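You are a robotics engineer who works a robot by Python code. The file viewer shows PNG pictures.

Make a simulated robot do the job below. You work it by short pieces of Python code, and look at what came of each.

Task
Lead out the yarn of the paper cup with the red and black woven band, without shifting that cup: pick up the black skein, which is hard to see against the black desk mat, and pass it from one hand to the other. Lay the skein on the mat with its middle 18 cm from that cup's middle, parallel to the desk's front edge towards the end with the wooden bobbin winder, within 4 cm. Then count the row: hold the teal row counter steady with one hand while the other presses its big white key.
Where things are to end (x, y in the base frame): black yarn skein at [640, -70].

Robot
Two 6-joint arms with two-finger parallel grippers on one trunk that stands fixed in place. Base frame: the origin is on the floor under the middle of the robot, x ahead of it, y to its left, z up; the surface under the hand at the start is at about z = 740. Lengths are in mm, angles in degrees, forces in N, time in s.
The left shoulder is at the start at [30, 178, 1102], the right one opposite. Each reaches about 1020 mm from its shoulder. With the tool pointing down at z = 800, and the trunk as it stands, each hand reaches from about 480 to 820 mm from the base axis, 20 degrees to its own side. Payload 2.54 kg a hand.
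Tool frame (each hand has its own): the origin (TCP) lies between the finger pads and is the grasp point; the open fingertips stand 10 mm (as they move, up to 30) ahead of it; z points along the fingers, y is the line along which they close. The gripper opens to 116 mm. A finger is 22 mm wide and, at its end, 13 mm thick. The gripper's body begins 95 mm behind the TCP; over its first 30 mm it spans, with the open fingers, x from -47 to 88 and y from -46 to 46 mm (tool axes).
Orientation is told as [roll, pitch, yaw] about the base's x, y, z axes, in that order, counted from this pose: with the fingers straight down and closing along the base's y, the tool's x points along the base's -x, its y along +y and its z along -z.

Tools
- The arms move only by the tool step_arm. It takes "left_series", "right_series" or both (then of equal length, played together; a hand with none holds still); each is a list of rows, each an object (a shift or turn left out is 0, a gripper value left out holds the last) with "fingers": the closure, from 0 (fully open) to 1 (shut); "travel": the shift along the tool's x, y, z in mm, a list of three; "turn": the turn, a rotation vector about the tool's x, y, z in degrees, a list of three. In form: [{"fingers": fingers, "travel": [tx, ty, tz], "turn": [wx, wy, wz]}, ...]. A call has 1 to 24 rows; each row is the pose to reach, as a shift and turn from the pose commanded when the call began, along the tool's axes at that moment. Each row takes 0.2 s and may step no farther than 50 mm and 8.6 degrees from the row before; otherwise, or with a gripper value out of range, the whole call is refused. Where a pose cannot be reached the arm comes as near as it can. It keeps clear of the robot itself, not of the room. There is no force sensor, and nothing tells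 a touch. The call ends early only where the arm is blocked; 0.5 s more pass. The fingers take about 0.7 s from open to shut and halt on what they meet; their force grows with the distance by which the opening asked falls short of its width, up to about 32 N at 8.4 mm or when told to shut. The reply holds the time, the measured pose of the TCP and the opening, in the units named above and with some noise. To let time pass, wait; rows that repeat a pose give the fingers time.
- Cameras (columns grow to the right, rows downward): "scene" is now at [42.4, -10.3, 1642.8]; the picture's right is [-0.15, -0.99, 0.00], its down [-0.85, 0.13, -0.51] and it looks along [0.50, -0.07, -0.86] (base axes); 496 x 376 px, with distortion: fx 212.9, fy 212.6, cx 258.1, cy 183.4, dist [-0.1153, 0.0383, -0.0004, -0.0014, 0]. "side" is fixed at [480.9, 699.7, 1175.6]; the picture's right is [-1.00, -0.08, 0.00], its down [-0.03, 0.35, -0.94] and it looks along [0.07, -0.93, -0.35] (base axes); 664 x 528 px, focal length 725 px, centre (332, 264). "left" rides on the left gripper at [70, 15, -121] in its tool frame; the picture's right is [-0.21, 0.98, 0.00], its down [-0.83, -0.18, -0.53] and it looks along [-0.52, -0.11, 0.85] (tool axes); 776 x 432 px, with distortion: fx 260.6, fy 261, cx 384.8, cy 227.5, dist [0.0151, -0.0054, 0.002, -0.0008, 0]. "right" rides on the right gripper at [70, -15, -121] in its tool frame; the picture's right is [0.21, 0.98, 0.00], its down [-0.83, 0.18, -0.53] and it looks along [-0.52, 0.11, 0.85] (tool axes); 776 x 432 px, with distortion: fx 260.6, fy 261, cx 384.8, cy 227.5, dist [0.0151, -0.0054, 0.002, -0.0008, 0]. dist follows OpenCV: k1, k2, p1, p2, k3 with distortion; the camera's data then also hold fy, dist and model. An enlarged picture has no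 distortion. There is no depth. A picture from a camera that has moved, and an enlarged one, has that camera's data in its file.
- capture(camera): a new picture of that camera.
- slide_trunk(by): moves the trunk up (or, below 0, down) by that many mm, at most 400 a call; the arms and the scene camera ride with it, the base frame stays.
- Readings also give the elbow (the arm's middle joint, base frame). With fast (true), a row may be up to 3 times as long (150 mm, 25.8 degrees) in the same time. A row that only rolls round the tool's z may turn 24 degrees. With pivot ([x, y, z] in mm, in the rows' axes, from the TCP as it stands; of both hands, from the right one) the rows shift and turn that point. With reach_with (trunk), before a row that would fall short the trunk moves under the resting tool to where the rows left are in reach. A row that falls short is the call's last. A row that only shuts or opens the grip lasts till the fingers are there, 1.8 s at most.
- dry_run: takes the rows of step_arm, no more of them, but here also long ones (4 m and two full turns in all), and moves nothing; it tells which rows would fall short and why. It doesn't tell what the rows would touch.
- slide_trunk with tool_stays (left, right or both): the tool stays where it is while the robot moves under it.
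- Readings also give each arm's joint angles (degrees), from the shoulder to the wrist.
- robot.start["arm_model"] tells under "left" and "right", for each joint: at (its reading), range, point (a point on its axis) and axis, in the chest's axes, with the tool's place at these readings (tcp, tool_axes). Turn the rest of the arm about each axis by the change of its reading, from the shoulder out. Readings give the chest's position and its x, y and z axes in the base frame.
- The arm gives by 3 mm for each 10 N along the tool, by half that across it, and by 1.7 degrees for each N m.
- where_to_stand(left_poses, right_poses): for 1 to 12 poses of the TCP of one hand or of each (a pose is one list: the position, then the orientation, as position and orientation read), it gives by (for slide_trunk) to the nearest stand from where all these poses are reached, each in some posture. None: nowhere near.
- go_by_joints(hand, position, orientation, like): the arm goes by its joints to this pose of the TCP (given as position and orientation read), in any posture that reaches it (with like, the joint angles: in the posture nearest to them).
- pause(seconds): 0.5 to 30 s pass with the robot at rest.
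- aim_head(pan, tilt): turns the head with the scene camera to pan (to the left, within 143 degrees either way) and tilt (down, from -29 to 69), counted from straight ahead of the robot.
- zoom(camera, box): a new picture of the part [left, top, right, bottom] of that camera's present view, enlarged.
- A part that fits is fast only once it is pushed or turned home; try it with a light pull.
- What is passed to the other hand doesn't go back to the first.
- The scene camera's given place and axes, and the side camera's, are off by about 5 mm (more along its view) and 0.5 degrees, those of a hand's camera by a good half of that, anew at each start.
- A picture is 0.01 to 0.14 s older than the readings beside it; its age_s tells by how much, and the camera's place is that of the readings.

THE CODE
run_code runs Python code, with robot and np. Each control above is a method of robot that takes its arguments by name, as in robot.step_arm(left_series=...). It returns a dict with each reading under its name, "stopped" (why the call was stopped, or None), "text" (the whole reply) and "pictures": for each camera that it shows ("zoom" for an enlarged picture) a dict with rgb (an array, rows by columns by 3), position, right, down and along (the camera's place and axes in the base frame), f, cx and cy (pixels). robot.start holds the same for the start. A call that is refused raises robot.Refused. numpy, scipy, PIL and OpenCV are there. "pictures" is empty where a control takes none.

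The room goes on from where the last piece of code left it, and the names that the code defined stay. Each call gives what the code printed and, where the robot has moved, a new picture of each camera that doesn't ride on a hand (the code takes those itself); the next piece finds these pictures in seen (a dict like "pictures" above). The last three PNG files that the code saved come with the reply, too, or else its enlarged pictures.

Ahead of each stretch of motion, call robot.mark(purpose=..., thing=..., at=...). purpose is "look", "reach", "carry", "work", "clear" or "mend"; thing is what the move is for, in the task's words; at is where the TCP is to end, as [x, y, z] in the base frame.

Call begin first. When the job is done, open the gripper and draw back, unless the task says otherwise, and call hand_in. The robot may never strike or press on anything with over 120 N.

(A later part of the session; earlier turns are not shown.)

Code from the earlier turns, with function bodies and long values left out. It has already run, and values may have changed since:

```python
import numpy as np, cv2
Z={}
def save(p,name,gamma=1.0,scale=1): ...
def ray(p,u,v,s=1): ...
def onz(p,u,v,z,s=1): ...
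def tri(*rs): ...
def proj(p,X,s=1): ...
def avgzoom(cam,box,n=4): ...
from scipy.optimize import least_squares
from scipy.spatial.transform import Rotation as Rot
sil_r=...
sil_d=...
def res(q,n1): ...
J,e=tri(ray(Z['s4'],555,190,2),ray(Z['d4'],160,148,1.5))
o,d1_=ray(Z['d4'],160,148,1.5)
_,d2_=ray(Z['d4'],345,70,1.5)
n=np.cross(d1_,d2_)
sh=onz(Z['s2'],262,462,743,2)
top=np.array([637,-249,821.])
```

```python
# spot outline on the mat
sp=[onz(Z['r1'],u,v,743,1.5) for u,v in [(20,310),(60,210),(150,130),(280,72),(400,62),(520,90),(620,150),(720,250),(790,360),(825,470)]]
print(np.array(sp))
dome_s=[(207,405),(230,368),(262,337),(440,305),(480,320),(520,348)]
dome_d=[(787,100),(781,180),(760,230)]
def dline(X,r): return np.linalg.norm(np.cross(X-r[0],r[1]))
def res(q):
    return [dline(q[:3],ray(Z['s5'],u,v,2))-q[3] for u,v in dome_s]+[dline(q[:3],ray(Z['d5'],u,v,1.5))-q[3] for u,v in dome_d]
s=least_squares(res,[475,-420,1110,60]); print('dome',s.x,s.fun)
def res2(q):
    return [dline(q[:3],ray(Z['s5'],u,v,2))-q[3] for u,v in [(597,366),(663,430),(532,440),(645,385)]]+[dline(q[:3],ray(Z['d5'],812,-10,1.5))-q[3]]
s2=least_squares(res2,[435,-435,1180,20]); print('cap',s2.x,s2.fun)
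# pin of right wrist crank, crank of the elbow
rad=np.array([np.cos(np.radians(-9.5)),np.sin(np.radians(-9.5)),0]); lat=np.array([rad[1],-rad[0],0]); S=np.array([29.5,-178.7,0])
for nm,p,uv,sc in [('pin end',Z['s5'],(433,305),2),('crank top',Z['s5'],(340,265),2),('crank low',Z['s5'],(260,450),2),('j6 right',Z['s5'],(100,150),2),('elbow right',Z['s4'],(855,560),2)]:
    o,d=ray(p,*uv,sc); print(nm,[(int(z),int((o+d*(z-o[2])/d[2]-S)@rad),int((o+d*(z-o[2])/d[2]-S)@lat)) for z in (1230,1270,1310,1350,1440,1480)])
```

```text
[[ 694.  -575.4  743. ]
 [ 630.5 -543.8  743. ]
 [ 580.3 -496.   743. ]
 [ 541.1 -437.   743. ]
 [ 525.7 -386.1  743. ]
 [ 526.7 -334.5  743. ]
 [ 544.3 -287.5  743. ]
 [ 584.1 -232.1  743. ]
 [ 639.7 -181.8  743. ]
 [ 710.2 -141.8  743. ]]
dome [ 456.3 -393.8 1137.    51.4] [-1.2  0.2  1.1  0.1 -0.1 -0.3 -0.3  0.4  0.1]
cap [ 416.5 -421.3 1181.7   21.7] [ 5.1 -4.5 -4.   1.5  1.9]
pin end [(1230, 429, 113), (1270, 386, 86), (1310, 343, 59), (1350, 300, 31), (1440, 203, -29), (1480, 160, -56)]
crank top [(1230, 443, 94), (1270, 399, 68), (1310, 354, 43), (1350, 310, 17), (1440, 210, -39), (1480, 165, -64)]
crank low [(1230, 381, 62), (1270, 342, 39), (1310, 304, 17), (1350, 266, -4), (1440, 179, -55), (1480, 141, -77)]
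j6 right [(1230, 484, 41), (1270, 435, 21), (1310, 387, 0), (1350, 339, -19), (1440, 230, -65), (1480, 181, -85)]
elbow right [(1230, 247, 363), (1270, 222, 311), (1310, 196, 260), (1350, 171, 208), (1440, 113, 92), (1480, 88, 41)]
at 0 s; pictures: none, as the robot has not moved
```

```python
from scipy.interpolate import CubicSpline, PchipInterpolator
from scipy.spatial.transform import Slerp
R0=np.diag([-1.,1,-1])
def RM(o): return Rot.from_euler('xyz',o,degrees=True).as_matrix()@R0
def ORI(R): return Rot.from_matrix(R@R0).as_euler('xyz',degrees=True)
CMD={h:[np.array(robot.start[h+'_position'],float),RM(robot.start[h+'_orientation']),0.0] for h in('left','right')}
def row(h,p,R,f=None,base=None):
    p0,Rb=(base or CMD[h])[:2]
    d={'travel':[float(x) for x in Rb.T@(np.array(p)-p0)],'turn':[float(x) for x in Rot.from_matrix(Rb.T@R).as_rotvec(degrees=True)]}
    if f is not None: d['fingers']=float(np.clip(f,0,1))
    return d
def ease(n,a=0.3,b=0.35):
    t=(np.arange(n*50)+0.5)/(n*50); v=np.ones_like(t)
    if a>0: v=np.minimum(v,np.sin(np.minimum(t/a,1)*np.pi/2)*0.85+0.15)
    if b>0: v=np.minimum(v,np.sin(np.minimum((1-t)/b,1)*np.pi/2)*0.9+0.1)
    s=np.cumsum(v); return (s/s[-1])[49::50]
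def path(h,wps,n,start=None,a=0.3,b=0.35):
    """wps: (pos, ori, fingers); returns n poses on a smooth path"""
    st=start or CMD[h]
    P=[st[0]]+[np.array(w[0],float) for w in wps]; Rs=[st[1]]+[RM(w[1]) for w in wps]; F=[st[2]]+[w[2] for w in wps]
    rv=np.array([Rot.from_matrix(R@Rs[0].T).as_rotvec(degrees=True) for R in Rs])
    d=[max(np.linalg.norm(P[i+1]-P[i]),4.5*np.linalg.norm(rv[i+1]-rv[i]),1e-3) for i in range(len(wps))]
    u=np.r_[0,np.cumsum(d)]/sum(d); s=ease(n,a,b)
    pp=PchipInterpolator(u,np.array(P))(s); rr=PchipInterpolator(u,rv)(s); ff=np.interp(s,u,F)
    return [[pp[i],Rot.from_rotvec(rr[i],degrees=True).as_matrix()@Rs[0],ff[i]] for i in range(n)]
def steps(h,ps,start=None):
    q=[start or CMD[h]]+ps
    return max(np.linalg.norm(q[i+1][0]-q[i][0]) for i in range(len(ps))),max(Rot.from_matrix(q[i+1][1]@q[i][1].T).magnitude()*57.3 for i in range(len(ps)))
def series(**k): return {h+'_series':[row(h,*q) for q in ps] for h,ps in k.items()}
def go(**k):
    r=robot.step_arm(**series(**k))
    for h,ps in k.items(): CMD[h]=[ps[-1][0].copy(),ps[-1][1].copy(),ps[-1][2]]
    print('stopped',r['stopped'],'t',r['t'])
    for h in('left','right'): print(h,r[h+'_position'],r[h+'_orientation'],r[h+'_gripper_width'],'| cmd',CMD[h][0],ORI(CMD[h][1]),round(CMD[h][2],2),'| j',r[h+'_joint angles'])
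    if r['stopped']: print(r['text'])
    return r
LAMP=[(np.array([456,-394,1137.]),53),(np.array([475,-420,1110.]),62),(np.array([420,-421,1182.]),25)]
def lampgap(p,R):
    W=p-245*R[:,2]; S=np.array([29.5,-178.7,1102.]); v=W-S; rad=np.array([v[0],v[1],0]); rad/=np.linalg.norm(rad); lat=np.array([rad[1],-rad[0],0]); up=np.array([0,0,1.])
    B=W-100*rad; r_,z_=(B-S)@rad,(B-S)[2]; D=np.hypot(r_,z_); al=np.arctan2(z_,r_)+np.arccos(np.clip((354**2+D*D-326**2)/(2*354*D),-1,1))
    E=S+354*(np.cos(al)*rad+np.sin(al)*up)
    caps={'fore':(E,B,38),'j5':(B,W,45),'hand':(W,p-95*R[:,2],50),'pin':(B+30*rad+45*up,B+30*rad+45*up+80*lat,14),'crank':(B+55*lat,B+30*rad+45*up+55*lat,20),'elbow':(E-40*lat,E+45*lat,65),'rod':(E+85*lat+85*up,E+85*lat-205*up,14),'cam':(p+R@[75,-15,-128],p+R@[75,-15,-129],28)}
    best=(1e9,'')
    for k,(a,b,r) in caps.items():
        for c,rr in LAMP:
            t=np.clip((c-a)@(b-a)/((b-a)@(b-a)),0,1); g=np.linalg.norm(a+t*(b-a)-c)-r-rr
            if g<best[0]: best=(round(g),k)
    return best
SK=np.array([768,-303,768.]); yaw=27; ax=np.array([np.cos(np.radians(yaw)),np.sin(np.radians(yaw)),0])
for tl in (0,5,10):
    G=SK-21*ax; G[2]=775; oG=[0,-tl,yaw]; PRE=G-85*RM(oG)[:,2]
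    p1=path('right',[([630,-283,955],[0,-tl*0.4,16],0.1),(PRE,oG,0.15)],12)
    print(tl,steps('right',p1),lampgap(*CMD['right'][:2]),[lampgap(*q[:2]) for q in p1],lampgap(G,RM(oG)))
oG=[0,-5,yaw]
H=np.array([580,-95,885.]) # skein middle at the handover
oRH=[0,-5,90]; oLH=[0,-35,-90]
RH=H+[0,-21,7]; LH=H+[0,27,7]
Lpre=LH-80*RM(oLH)[:,2]
rs=[row('right',G,RM(oG),0.3),row('right',G+[0,0,110],RM(oG)),row('right',RH,RM(oRH)),row('right',RH,RM(oRH)),row('right',RH+[0,-10,110],RM(oRH),0.15),row('right',RH+[0,-60,110],RM(oRH))]
ls=[row('left',*CMD['left']),row('left',*CMD['left']),row('left',Lpre,RM(oLH),0.15),row('left',LH,RM(oLH),0.35),row('left',LH,RM(oLH)),row('left',[640,-43,776],RM(oLH))]
print(robot.dry_run(left_series=ls,right_series=rs)['text'])
```

```text
0 (np.float64(32.44517121252306), 3.3815102158238712) (39, 'hand') [(39, 'hand'), (37, 'cam'), (29, 'cam'), (32, 'cam'), (37, 'cam'), (46, 'crank'), (55, 'crank'), (66, 'crank'), (61, 'fore'), (55, 'fore'), (50, 'fore'), (48, 'fore')] (31, 'elbow')
5 (np.float64(32.06082636858727), 3.366884493800553) (39, 'hand') [(39, 'hand'), (38, 'cam'), (30, 'cam'), (31, 'cam'), (35, 'cam'), (39, 'crank'), (44, 'crank'), (52, 'crank'), (52, 'fore'), (45, 'fore'), (40, 'fore'), (37, 'fore')] (35, 'fore')
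10 (np.float64(31.762638581719273), 3.408907774974863) (39, 'hand') [(40, 'hand'), (38, 'cam'), (30, 'cam'), (31, 'cam'), (34, 'cam'), (33, 'crank'), (34, 'crank'), (36, 'crank'), (36, 'crank'), (33, 'fore'), (27, 'fore'), (24, 'fore')] (27, 'fore')
every row is in reach
at 0 s; pictures: scene, side
```

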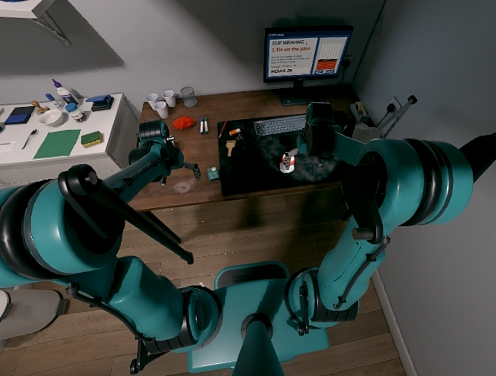

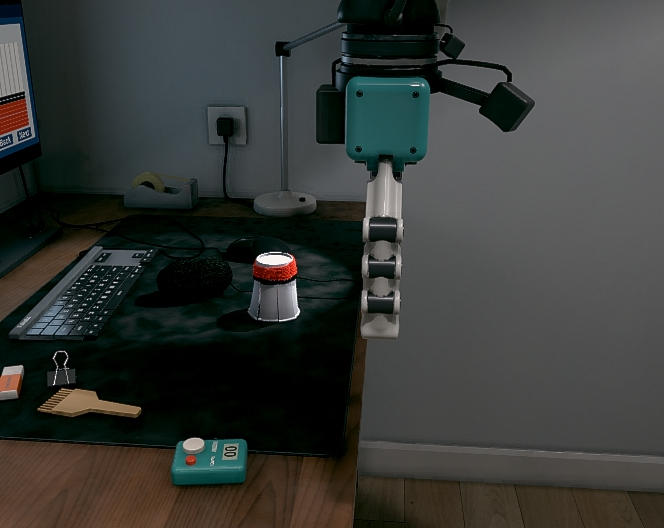

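```python
G=SK-21*ax; G[2]=775; oG=[0,-5,yaw]; PRE=G-80*RM(oG)[:,2]
p1=path('right',[([625,-274,952],[0,-2,11],0.07),(PRE,oG,0.13)],12)
print(steps('right',p1),[lampgap(*q[:2]) for q in p1])
robot.mark(purpose='reach',thing='black skein',at=[float(x) for x in G])
r=go(right=p1)
r=robot.capture(camera='right'); Z['r4']=r['pictures']['right']; save(Z['r4'],'r4.png',0.55,1.5)
Z['r5']=avgzoom('right',[260,150,500,330],2); save(Z['r5'],'r5.png',0.5,1.5)
Z['d6']=avgzoom('side',[120,130,340,330],2); save(Z['d6'],'d6.png',0.5,1.5)
```

```text
(np.float64(32.2285521436709), 3.260369663147936) [(41, 'hand'), (43, 'cam'), (38, 'cam'), (41, 'cam'), (40, 'crank'), (41, 'crank'), (46, 'crank'), (53, 'crank'), (54, 'fore'), (46, 'fore'), (39, 'fore'), (36, 'fore')]
stopped None t 3.9
left [479.4, 209.2, 977.8] [0.0, 0.0, 0.0] 116.0 | cmd [479.7 209.2 977.6] [0. 0. 0.] 0.0 | j [4.1, 16.8, 0.0, 131.2, 0.0, 89.9, -4.1]
right [742.9, -314.1, 856.8] [0.0, -4.9, 26.8] 102.0 | cmd [ 743.1 -315.7  854.7] [-0. -5. 27.] 0.13 | j [11.9, 63.7, 0.0, 117.9, 3.2, 86.0, -38.8]
at 4 s; pictures: scene, side, r4.png, r5.png, d6.png
```

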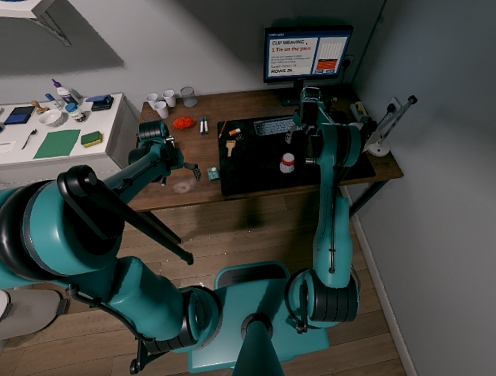

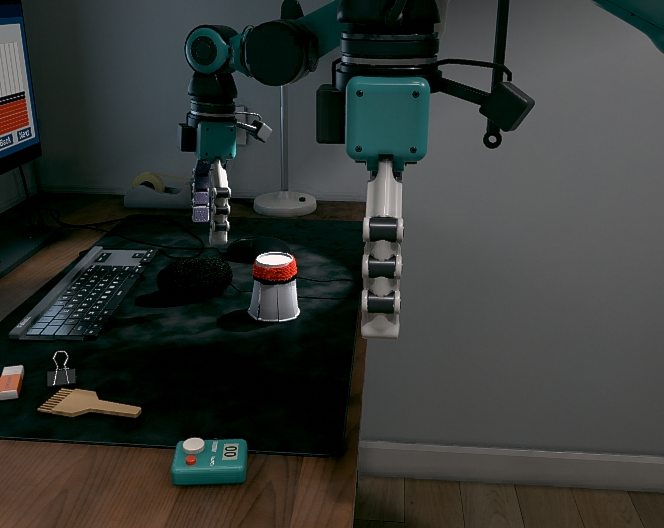

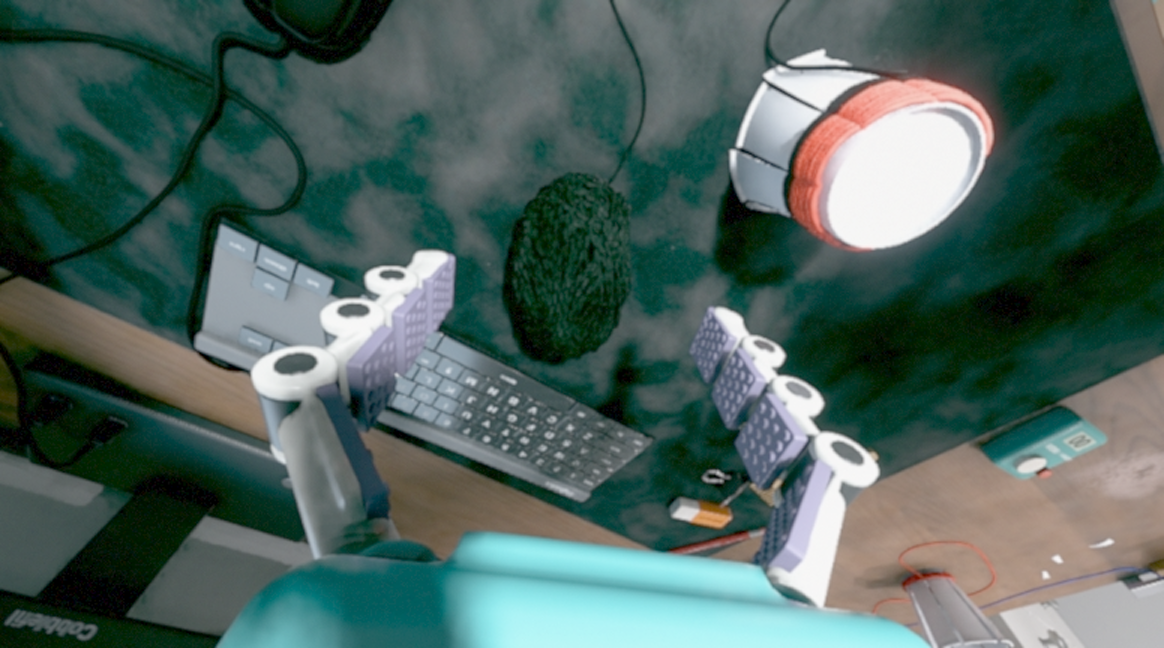

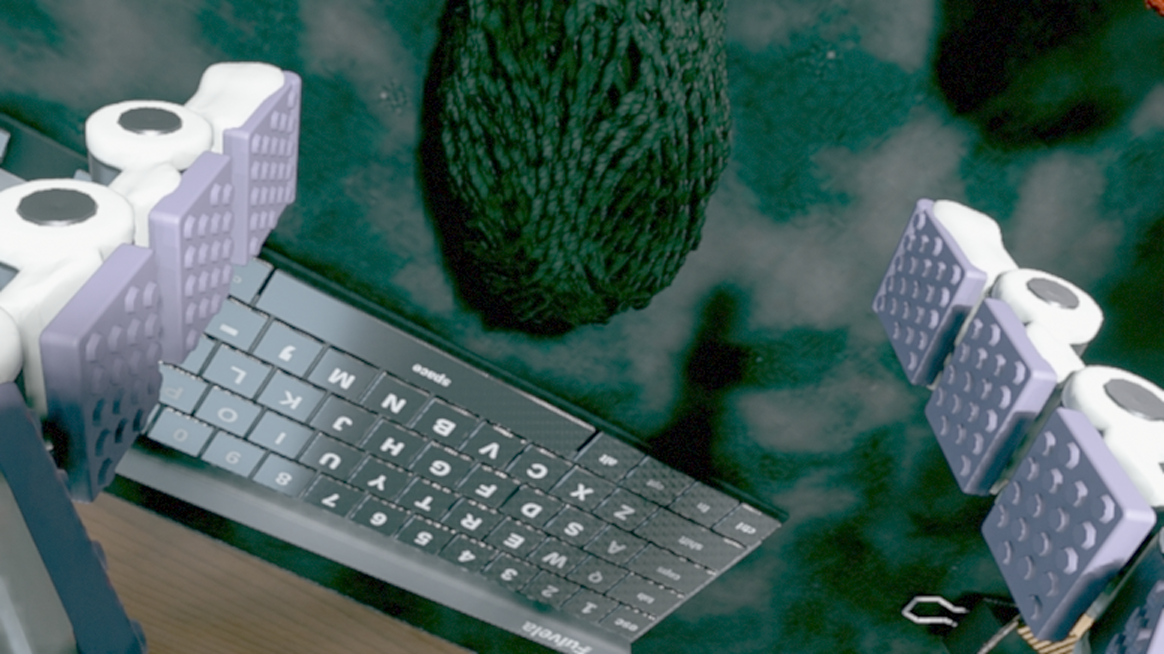

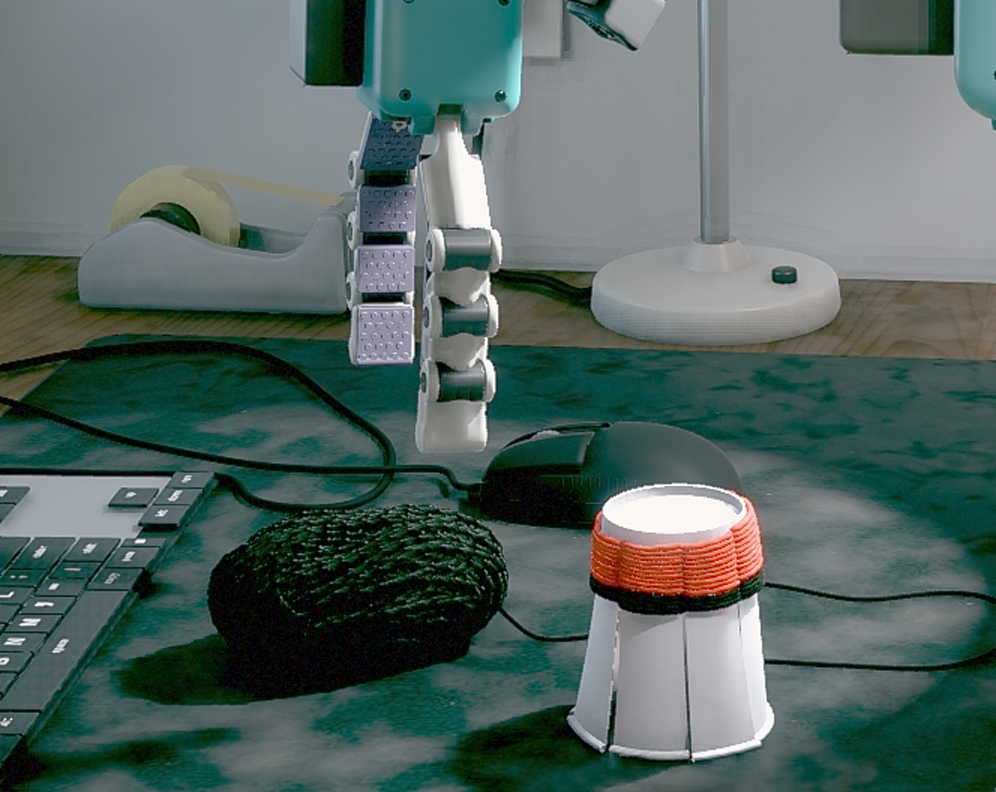

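```python
Z['r6']=avgzoom('right',[290,100,470,255],2); save(Z['r6'],'r6.png',0.45,1.5)
Z['s7']=avgzoom('scene',[300,80,420,170],2); save(Z['s7'],'s7.png',0.55,2)
pm=np.array([742.9,-314.1,856.8]); Rm=RM([0,-4.9,26.8])
def tool(X): return Rm.T@(np.array(X)-pm)
# far finger tip corners (pad), right camera + side camera
for a,b in [((298,73),(413,362)),((296,200),(357,364))]:
    X,e=tri(ray(Z['r5'],*a,1.5),ray(Z['d6'],*b,1.5)); print(X,e,tool(X))
# from hand camera only: intersect with pad planes y=+-51
for uv,y in [((298,73),-51),((296,200),-51),((922,201),51),((874,305),51)]:
    o,d=ray(Z['r5'],*uv,1.5); o=tool(o); d=Rm.T@d; print(uv,o+d*(y-o[1])/d[1])
for uv,y in [((413,362),-51),((357,364),-51),((420,450),62),((486,450),62)]:
    o,d=ray(Z['d6'],*uv,1.5); o=tool(o); d=Rm.T@d; print('side',uv,o+d*(y-o[1])/d[1])
print('cup top',tri(ray(Z['r2'],832,103,1.5),ray(Z['r4'],903,176,1.5)),tri(ray(Z['d1'],436,214),ray(Z['r4'],903,176,1.5)))
print('kbd corner',tri(ray(Z['r2'],1112,589,1.5),ray(Z['r5'],786,518,1.5)))
```

```text
[ 757.3 -363.3  838.9] [1.4, 1.4] [ 10.8 -50.4  17. ]
[ 776.8 -352.7  840.7] [1.5, 1.5] [-11.4 -49.7  17.1]
(298, 73) [ 10.2 -51.   21.8]
(296, 200) [-14.5 -51.   25.1]
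(922, 201) [12.6 51.  15.9]
(874, 305) [-8.5 51.  16.3]
side (413, 362) [  9.7 -51.   16.4]
side (357, 364) [-12.4 -51.   16.5]
side (420, 450) [-14.2  62.   16. ]
side (486, 450) [ 9.8 62.  17. ]
cup top (array([ 633.6, -249.9,  818.9]), [0.5, 0.5]) (array([ 636.3, -252.8,  822.4]), [1.8, 1.8])
kbd corner (array([ 858.1, -132.2,  738.3]), [0.7, 0.7])
at 4 s; pictures: r6.png, s7.png
```

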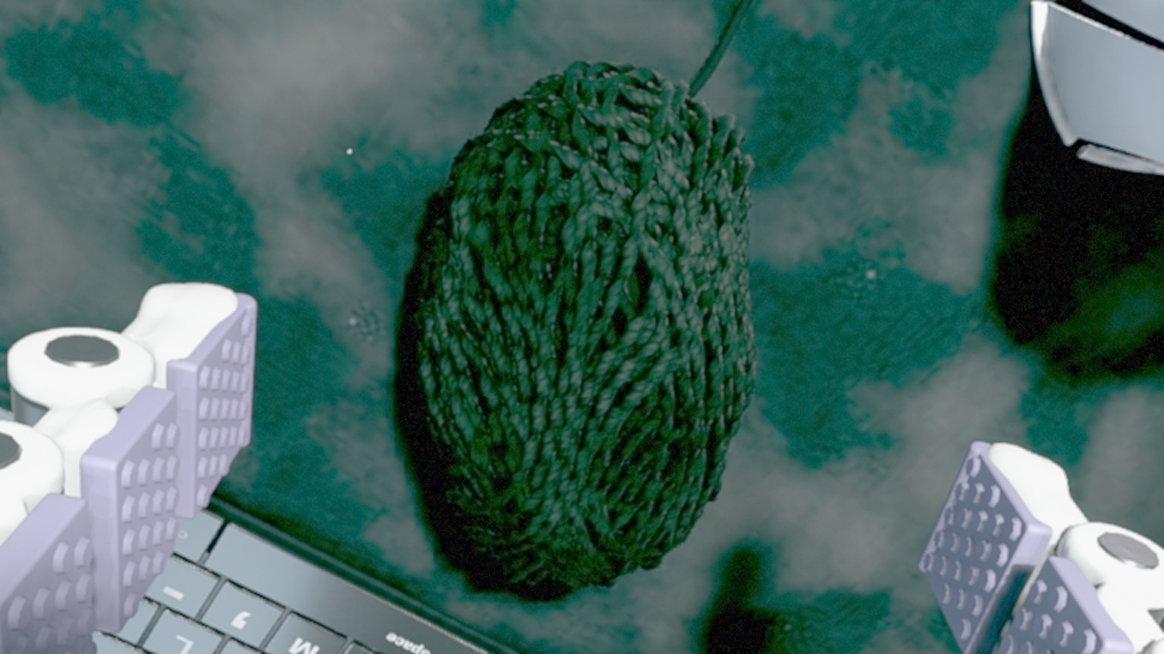

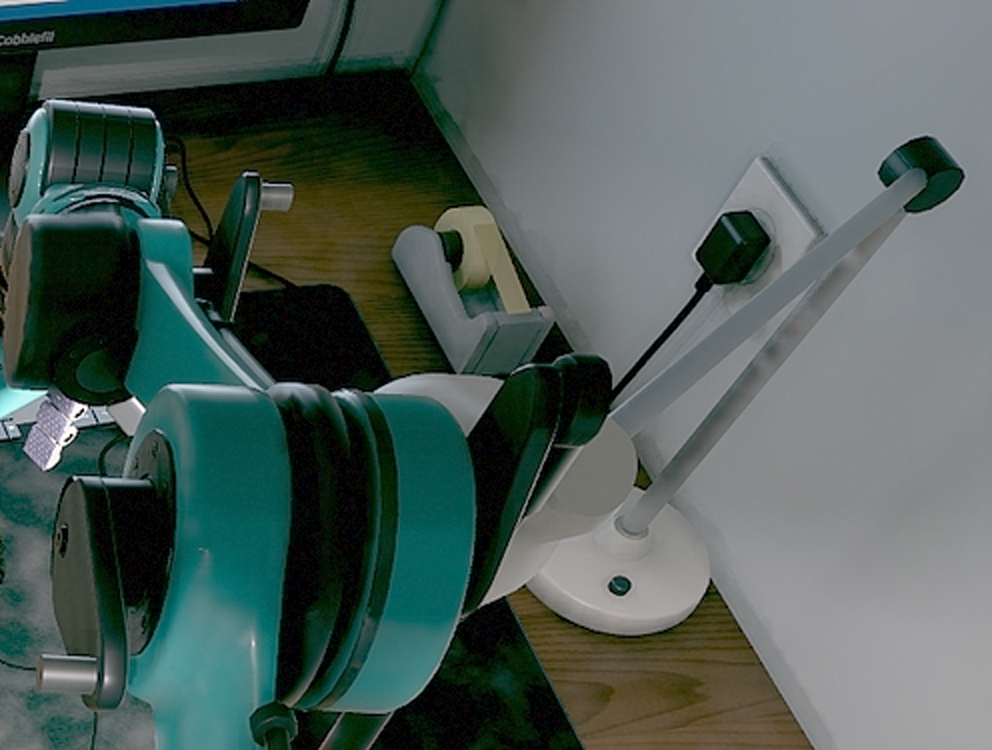

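```python
sil6=[(580,62),(545,80),(500,108),(460,152),(445,200),(420,320),(422,390),(445,490),(500,565),(560,585),(610,583),(660,560),(715,495),(750,400),(755,340),(750,230),(750,160),(733,120),(690,88),(640,66)]
rays=[(ray(Z['r2'],u,v,1.5),0) for u,v in sil_r]+[(ray(Z['d3'],u,v,1.5),1) for u,v in sil_d]+[(ray(Z['r6'],u,v,1.5),2) for u,v in sil6]
def res(q,n1):
    c=q[:3];a,b,h,yaw=q[3:7]; R=Rot.from_euler('z',yaw,degrees=True).as_matrix(); out=[]
    for (o,d),k in rays:
        if k==0: o=o+np.array([q[7],q[8],0])
        if k==1: o=o+np.array([q[9],0,q[10]])
        t0=(c-o)@d; P=(o+np.outer(t0+np.linspace(-70,70,561),d)-c)@R
        F=(np.abs(P[:,0]/a)**n1+np.hypot(P[:,1]/b,P[:,2]/h)**n1)**(1/n1)
        out.append((F.min()-1)*40)
    out.append((c[2]-h-742)*1.0); out+=list(q[7:]*np.array([.5,.5,.7,.7]))
    return out
for n1 in (2.3,2.6,3):
    s=least_squares(res,[768,-305,768,55,35,25,30,0,0,0,0],args=(n1,)); print(n1,s.x,np.sqrt(np.mean(s.fun**2)))
print('speck',tri(ray(Z['r2'],324,248,1.5),ray(Z['r6'],349,151,1.5)),tri(ray(Z['d3'],920,338,1.5),ray(Z['r6'],349,151,1.5)))
```

```text
2.3 [ 764.7 -302.6  768.7   57.1   34.3   29.7   30.8    4.    -0.6   -3.5
    0.1] 1.1281416503618162
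2.6 [ 764.8 -302.6  768.3   55.7   33.8   29.    30.9    3.5   -0.4   -3.6
   -0.5] 1.1398081422363089
3 [ 764.7 -302.6  767.8   54.2   33.3   28.3   31.     3.    -0.2   -3.7
   -1. ] 1.2863991464311657
speck (array([ 772.7, -362.6,  736.9]), [0.3, 0.3]) (array([ 725.7, -364.2,  777.6]), [28.4, 28.4])
at 4 s; pictures: none, as the robot has not moved
```

```python
CMD['right'][0]=np.array([742.9,-314.3,856.5])
SK=np.array([765.5,-302.6,768.]); yaw=30; ax=np.array([np.cos(np.radians(yaw)),np.sin(np.radians(yaw)),0])
G=SK-20*ax; G[2]=774; oG=[0,-5,yaw]
p2=path('right',[(G,oG,0.17)],6,b=0.5)
p2.append([G,RM(oG),0.58])
print(steps('right',p2),lampgap(G,RM(oG)))
robot.mark(purpose='reach',thing='black skein',at=[float(x) for x in G])
r=go(right=p2); rG=r
r=robot.capture(camera='right'); Z['r7']=r['pictures']['right']; save(Z['r7'],'r7.png',0.5,1.5)
Z['d7']=avgzoom('side',[130,190,320,335],2); save(Z['d7'],'d7.png',0.45,1.5)
```

```text
(np.float64(18.527376267050546), 0.6722548774862511) (35, 'fore')
stopped None t 6.3
left [479.2, 209.6, 977.7] [0.0, 0.0, 0.0] 116.0 | cmd [479.7 209.2 977.6] [0. 0. 0.] 0.0 | j [4.1, 16.9, 0.0, 131.3, 0.0, 89.9, -4.1]
right [747.3, -311.2, 777.3] [0.0, -5.5, 29.8] 51.4 | cmd [ 748.2 -312.6  774. ] [ 0. -5. 30.] 0.58 | j [11.8, 73.0, 0.0, 123.7, 3.5, 85.8, -41.7]
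at 6 s; pictures: scene, side, r7.png, d7.png
```

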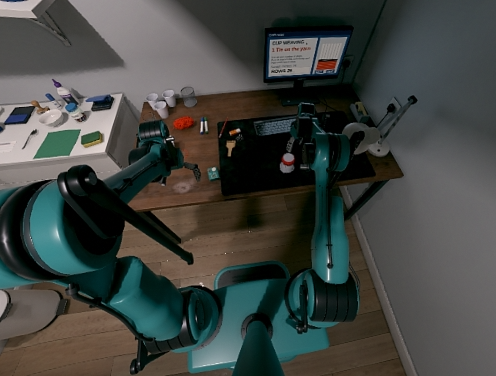

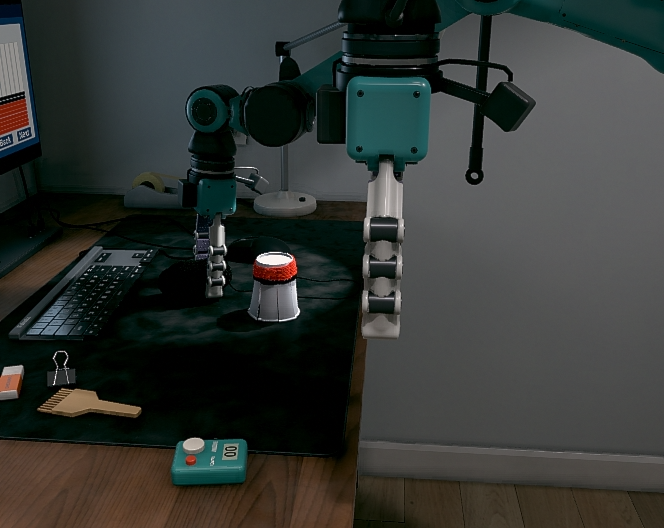

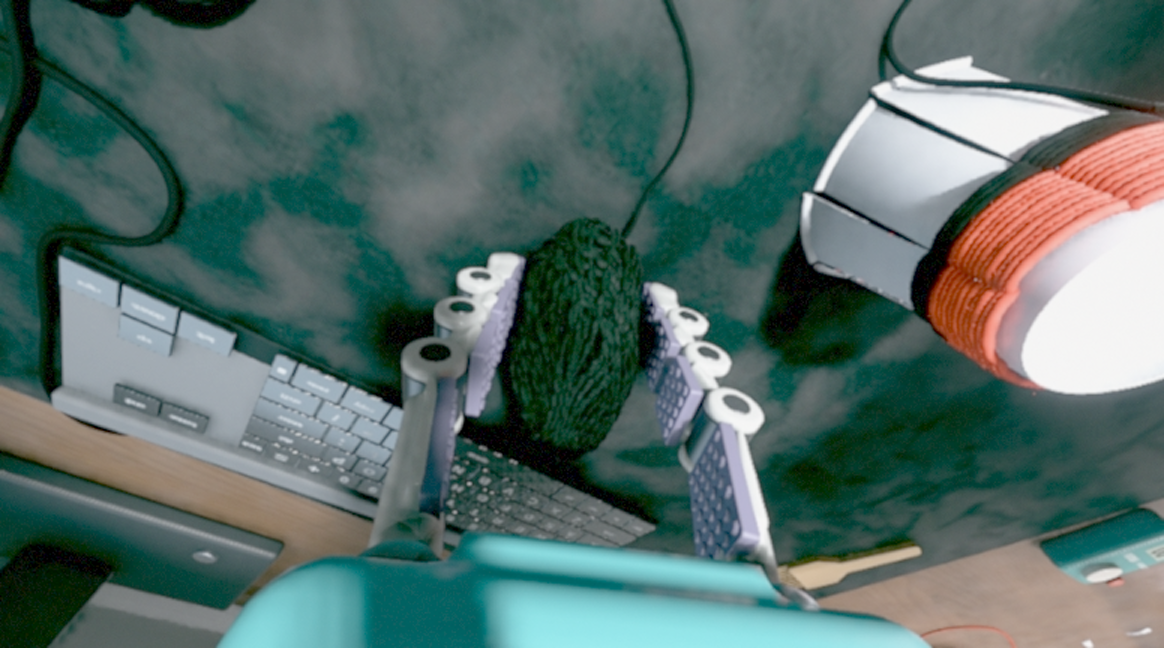

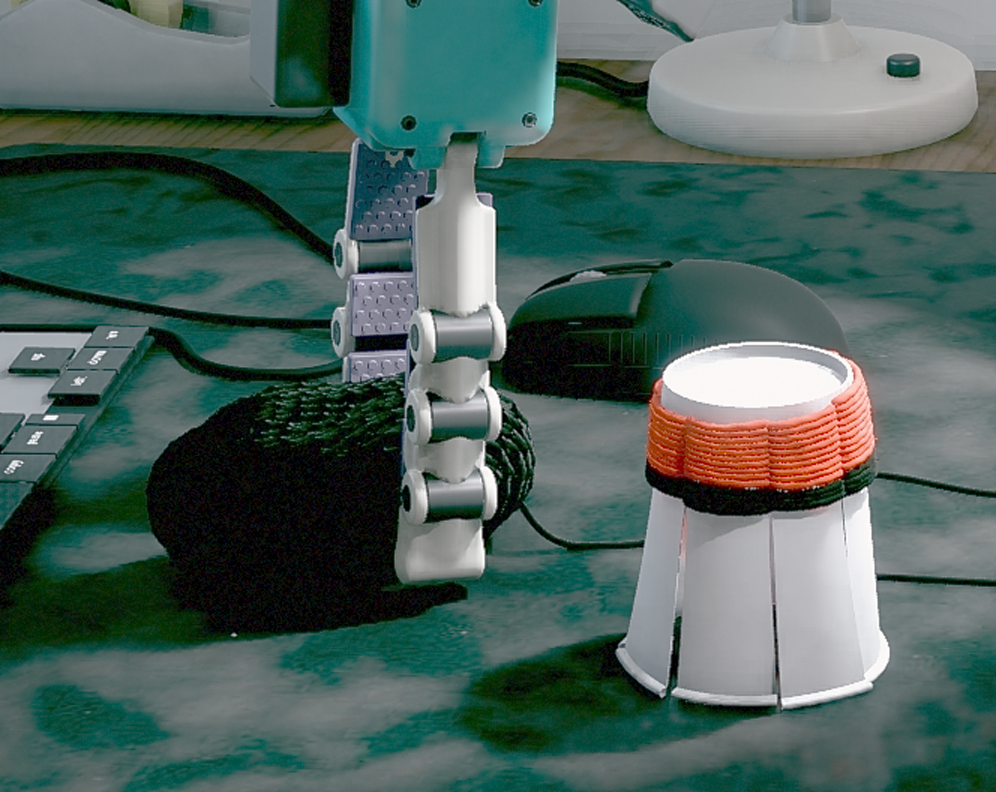

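```python
up1=np.array([743,-314,860.])
p3=path('right',[(up1,oG,0.58)],5,a=0.5,b=0.3)
robot.mark(purpose='carry',thing='black skein',at=[575,-116,892])
r=go(right=p3); rU=r
r=robot.capture(camera='right'); Z['r8']=r['pictures']['right']; save(Z['r8'],'r8.png',0.5,1.5)
Z['d8']=avgzoom('side',[130,150,370,335],2); save(Z['d8'],'d8.png',0.45,1.5)
```

```text
stopped None t 7.9
left [479.7, 209.2, 977.6] [0.0, 0.0, 0.0] 116.0 | cmd [479.7 209.2 977.6] [0. 0. 0.] 0.0 | j [4.1, 16.8, 0.0, 131.2, 0.0, 89.9, -4.1]
right [742.5, -314.5, 860.1] [0.1, -5.2, 29.9] 50.8 | cmd [ 743. -314.  860.] [ 0. -5. 30.] 0.58 | j [12.0, 63.5, 0.0, 117.7, 3.5, 86.0, -42.0]
at 8 s; pictures: scene, side, r8.png, d8.png
```

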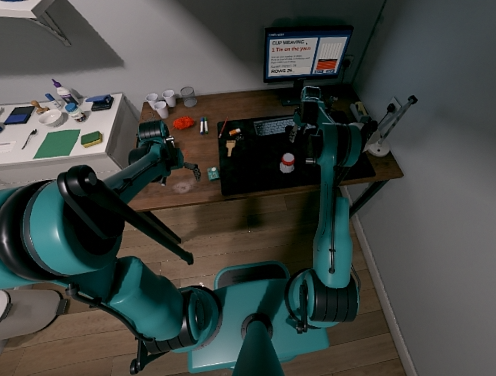

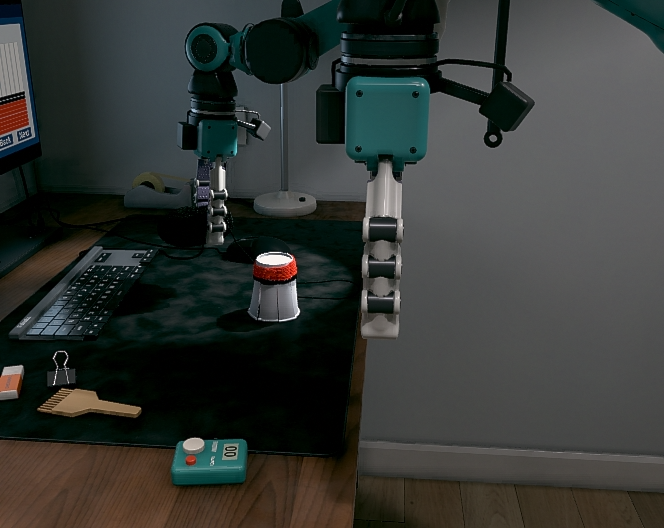

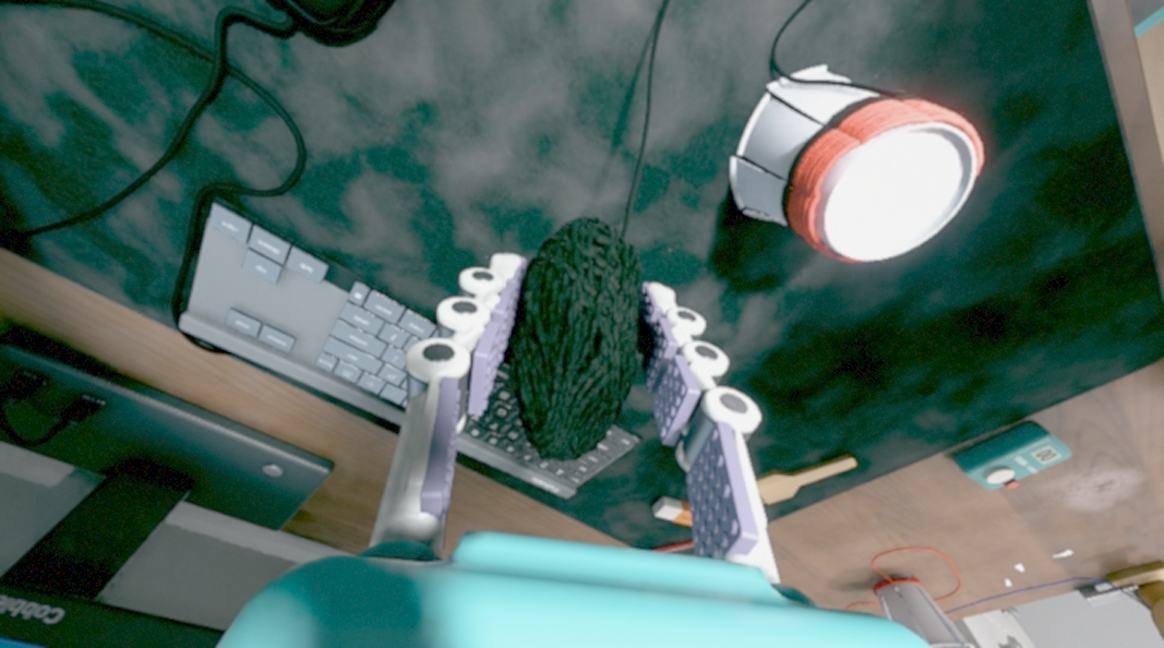

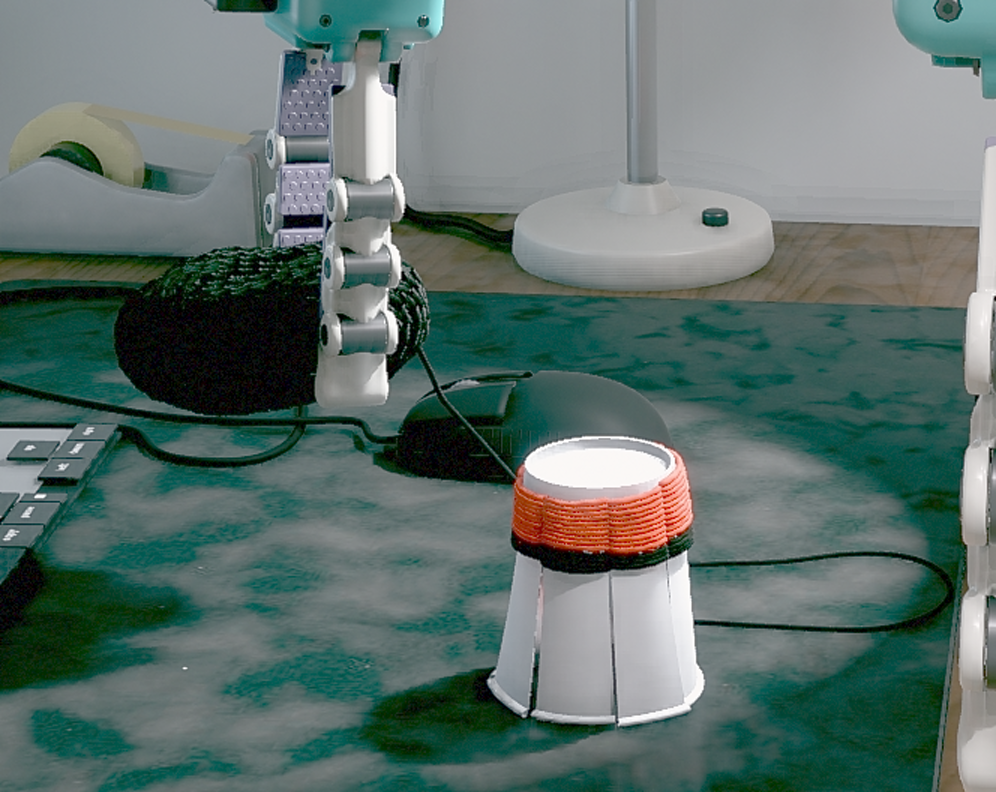

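```python
RH=np.array([575,-116,895.]); oRH=[0,-5,90]; oLH=[0,-35,-90]
LH=RH+[0,50,0]; Lpre=LH-80*RM(oLH)[:,2]
pR=path('right',[([700,-308,893],[0,-5,35],0.58),([635,-283,900],[0,-5,47],0.58),([582,-225,899],[0,-5,66],0.58),([570,-165,896],[0,-5,81],0.58),(RH,oRH,0.58)],18)
pL=path('left',[([545,90,975],[0,-18,-48],0.1),(Lpre,oLH,0.18)],18,a=0.45)
print(steps('right',pR),steps('left',pL),Lpre)
print([lampgap(*q[:2]) for q in pR])
print([round(float(np.linalg.norm(a[0]-b[0]))) for a,b in zip(pR,pL)])
print(robot.dry_run(**series(left=pL,right=pR))['text'])
```

```text
(np.float64(24.27073786788741), 5.300444480394312) (np.float64(18.6339115570148), 7.081527484300136) [575.  -20.1 960.5]
[(38, 'fore'), (40, 'fore'), (41, 'fore'), (40, 'crank'), (29, 'crank'), (20, 'crank'), (11, 'crank'), (9, 'crank'), (14, 'crank'), (24, 'crank'), (36, 'pin'), (48, 'pin'), (62, 'pin'), (78, 'pin'), (93, 'pin'), (105, 'pin'), (115, 'pin'), (119, 'pin')]
[590, 576, 557, 533, 505, 473, 440, 406, 371, 335, 299, 263, 226, 192, 163, 140, 124, 116]
every row is in reach
at 8 s; pictures: scene, side
```

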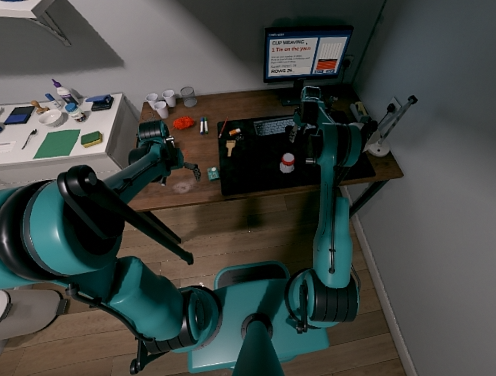

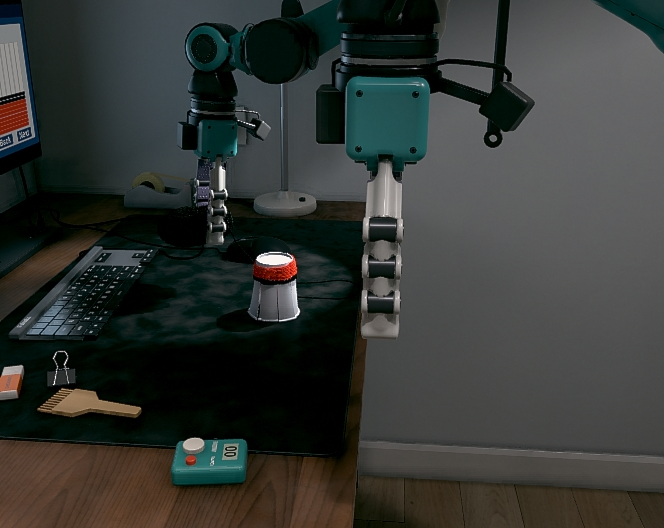

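```python
pR=path('right',[([700,-305,897],[0,0,36],0.58),([635,-277,910],[0,4,49],0.58),([582,-222,905],[0,2,67],0.58),([570,-165,898],[0,-2,81],0.58),(RH,oRH,0.58)],18)
g=[lampgap(*q[:2]) for q in pR]; print(steps('right',pR),g)
assert min(x[0] for x in g)>=30
robot.mark(purpose='carry',thing='black skein',at=[float(x) for x in RH])
r=go(left=pL,right=pR); rH=r
r=robot.capture(camera='right'); Z['r9']=r['pictures']['right']; save(Z['r9'],'r9.png',0.5,1.5)
r=robot.capture(camera='left'); Z['l9']=r['pictures']['left']; save(Z['l9'],'l9.png',0.5,1.5)
Z['s9']=avgzoom('scene',[215,110,345,205],2); save(Z['s9'],'s9.png',0.5,2)
```

```text
(np.float64(24.017585683502826), 5.2559366678199115) [(40, 'fore'), (44, 'fore'), (49, 'fore'), (55, 'fore'), (59, 'crank'), (57, 'crank'), (52, 'crank'), (48, 'crank'), (48, 'crank'), (53, 'crank'), (63, 'crank'), (72, 'pin'), (80, 'pin'), (89, 'pin'), (100, 'pin'), (109, 'pin'), (116, 'pin'), (119, 'pin')]
stopped None t 13.3
left [574.3, -20.9, 961.8] [-0.1, -34.6, -90.1] 95.1 | cmd [575.  -20.1 960.5] [ -0. -35. -90.] 0.18 | j [-6.2, 35.6, 0.0, 133.1, 34.7, 86.4, -85.0]
right [575.9, -114.3, 895.5] [0.0, -5.2, 90.0] 50.8 | cmd [ 575. -116.  895.] [ 0. -5. 90.] 0.58 | j [-4.4, 38.3, 0.0, 136.6, 5.2, 89.4, -85.6]
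at 13 s; pictures: scene, side, r9.png, l9.png, s9.png
```

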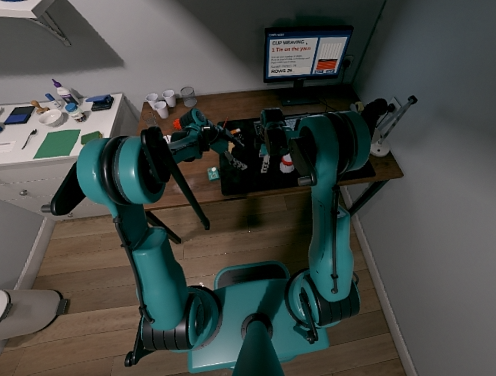

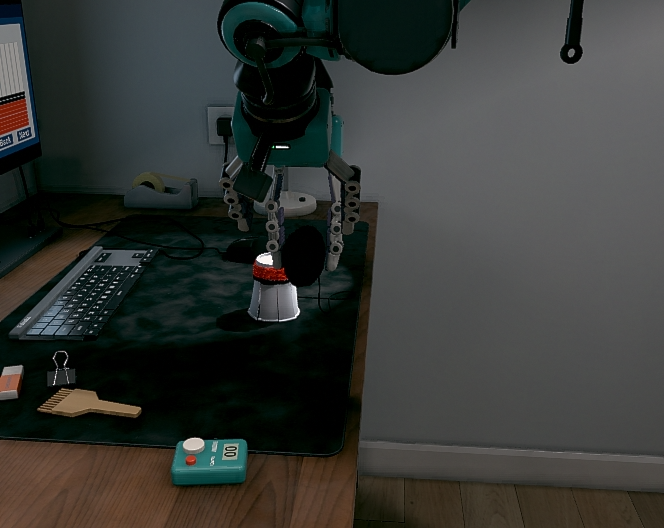

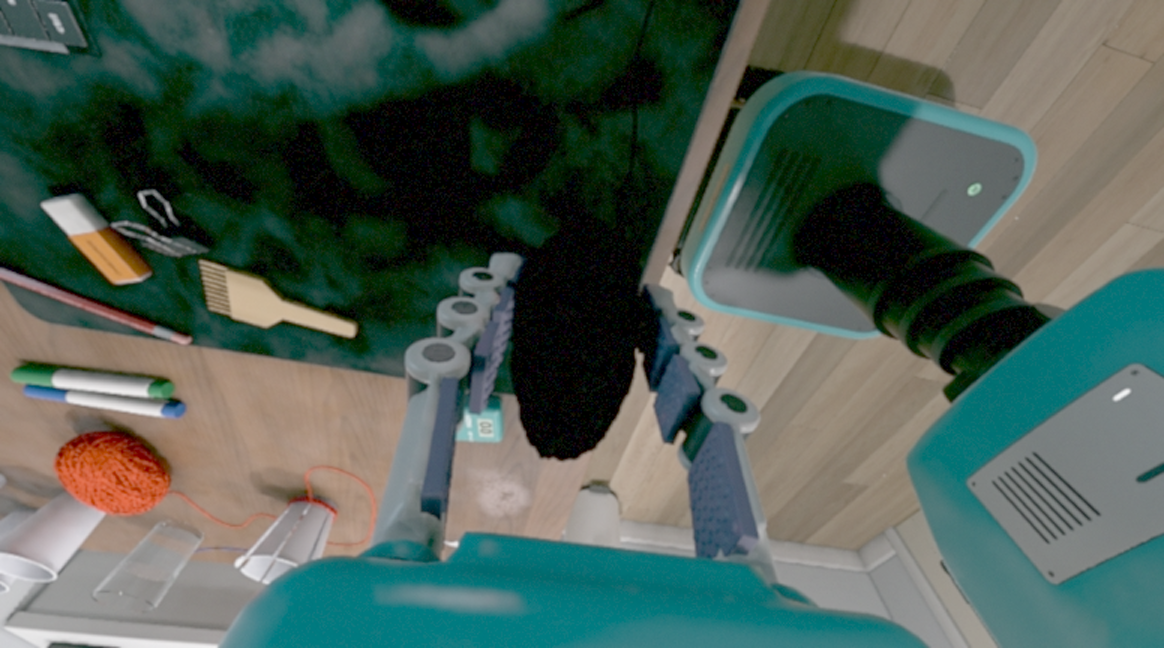

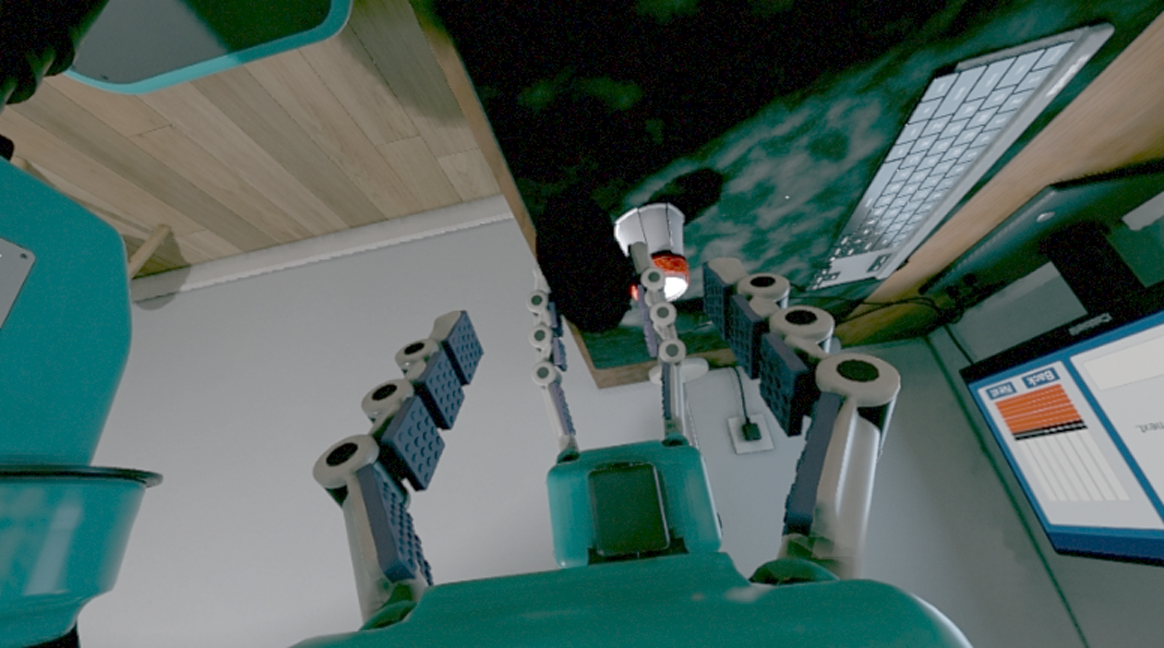

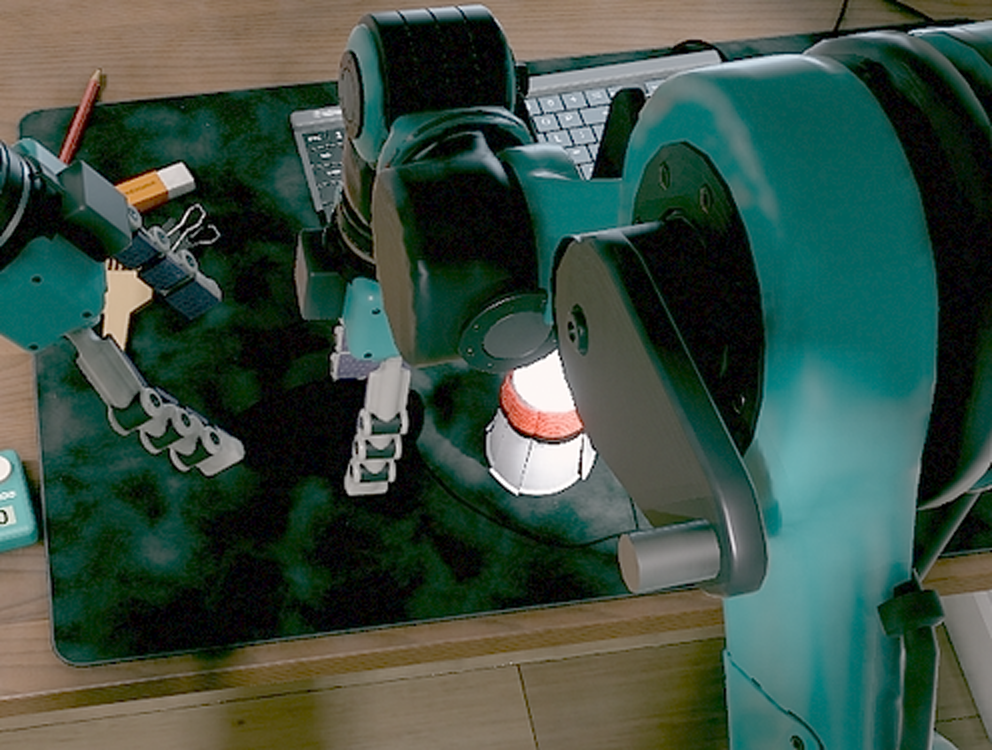

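```python
print('skein centre',tri(ray(seen['side'],304,255),ray(Z['l9'],583,262,1.5)), 'far end',onz(Z['s9'],240,430,888,2))
LH=np.array([576.4,-65.8,894.])
p4=path('left',[(LH,oLH,0.22)],6,b=0.5); p4.append([LH,RM(oLH),0.58])
print(robot.dry_run(**series(left=p4))['text'])
robot.mark(purpose='reach',thing='black skein',at=[float(x) for x in LH])
r=go(left=p4); rL=r
r=robot.capture(camera='right'); Z['r10']=r['pictures']['right']; save(Z['r10'],'r10.png',0.5,1.5)
r=robot.capture(camera='left'); Z['l10']=r['pictures']['left']; save(Z['l10'],'l10.png',0.5,1.5)
Z['s10']=avgzoom('scene',[230,125,310,190],3); save(Z['s10'],'s10.png',0.45,2)
```

```text
skein centre (array([575.6, -84.6, 889.8]), [0.2, 0.2]) far end [584.5 -40.  888. ]
every row is in reach
stopped None t 16.3
left [575.5, -65.9, 896.3] [-0.1, -34.6, -90.2] 48.8 | cmd [576.4 -65.8 894. ] [ -0. -35. -90.] 0.58 | j [-10.8, 44.5, 0.0, 141.2, 34.4, 83.8, -81.3]
right [575.6, -115.7, 894.8] [-0.2, -5.3, 89.7] 48.7 | cmd [ 575. -116.  895.] [ 0. -5. 90.] 0.58 | j [-4.4, 38.2, 0.0, 136.7, 5.1, 89.3, -85.3]
at 16 s; pictures: scene, side, r10.png, l10.png, s10.png
```

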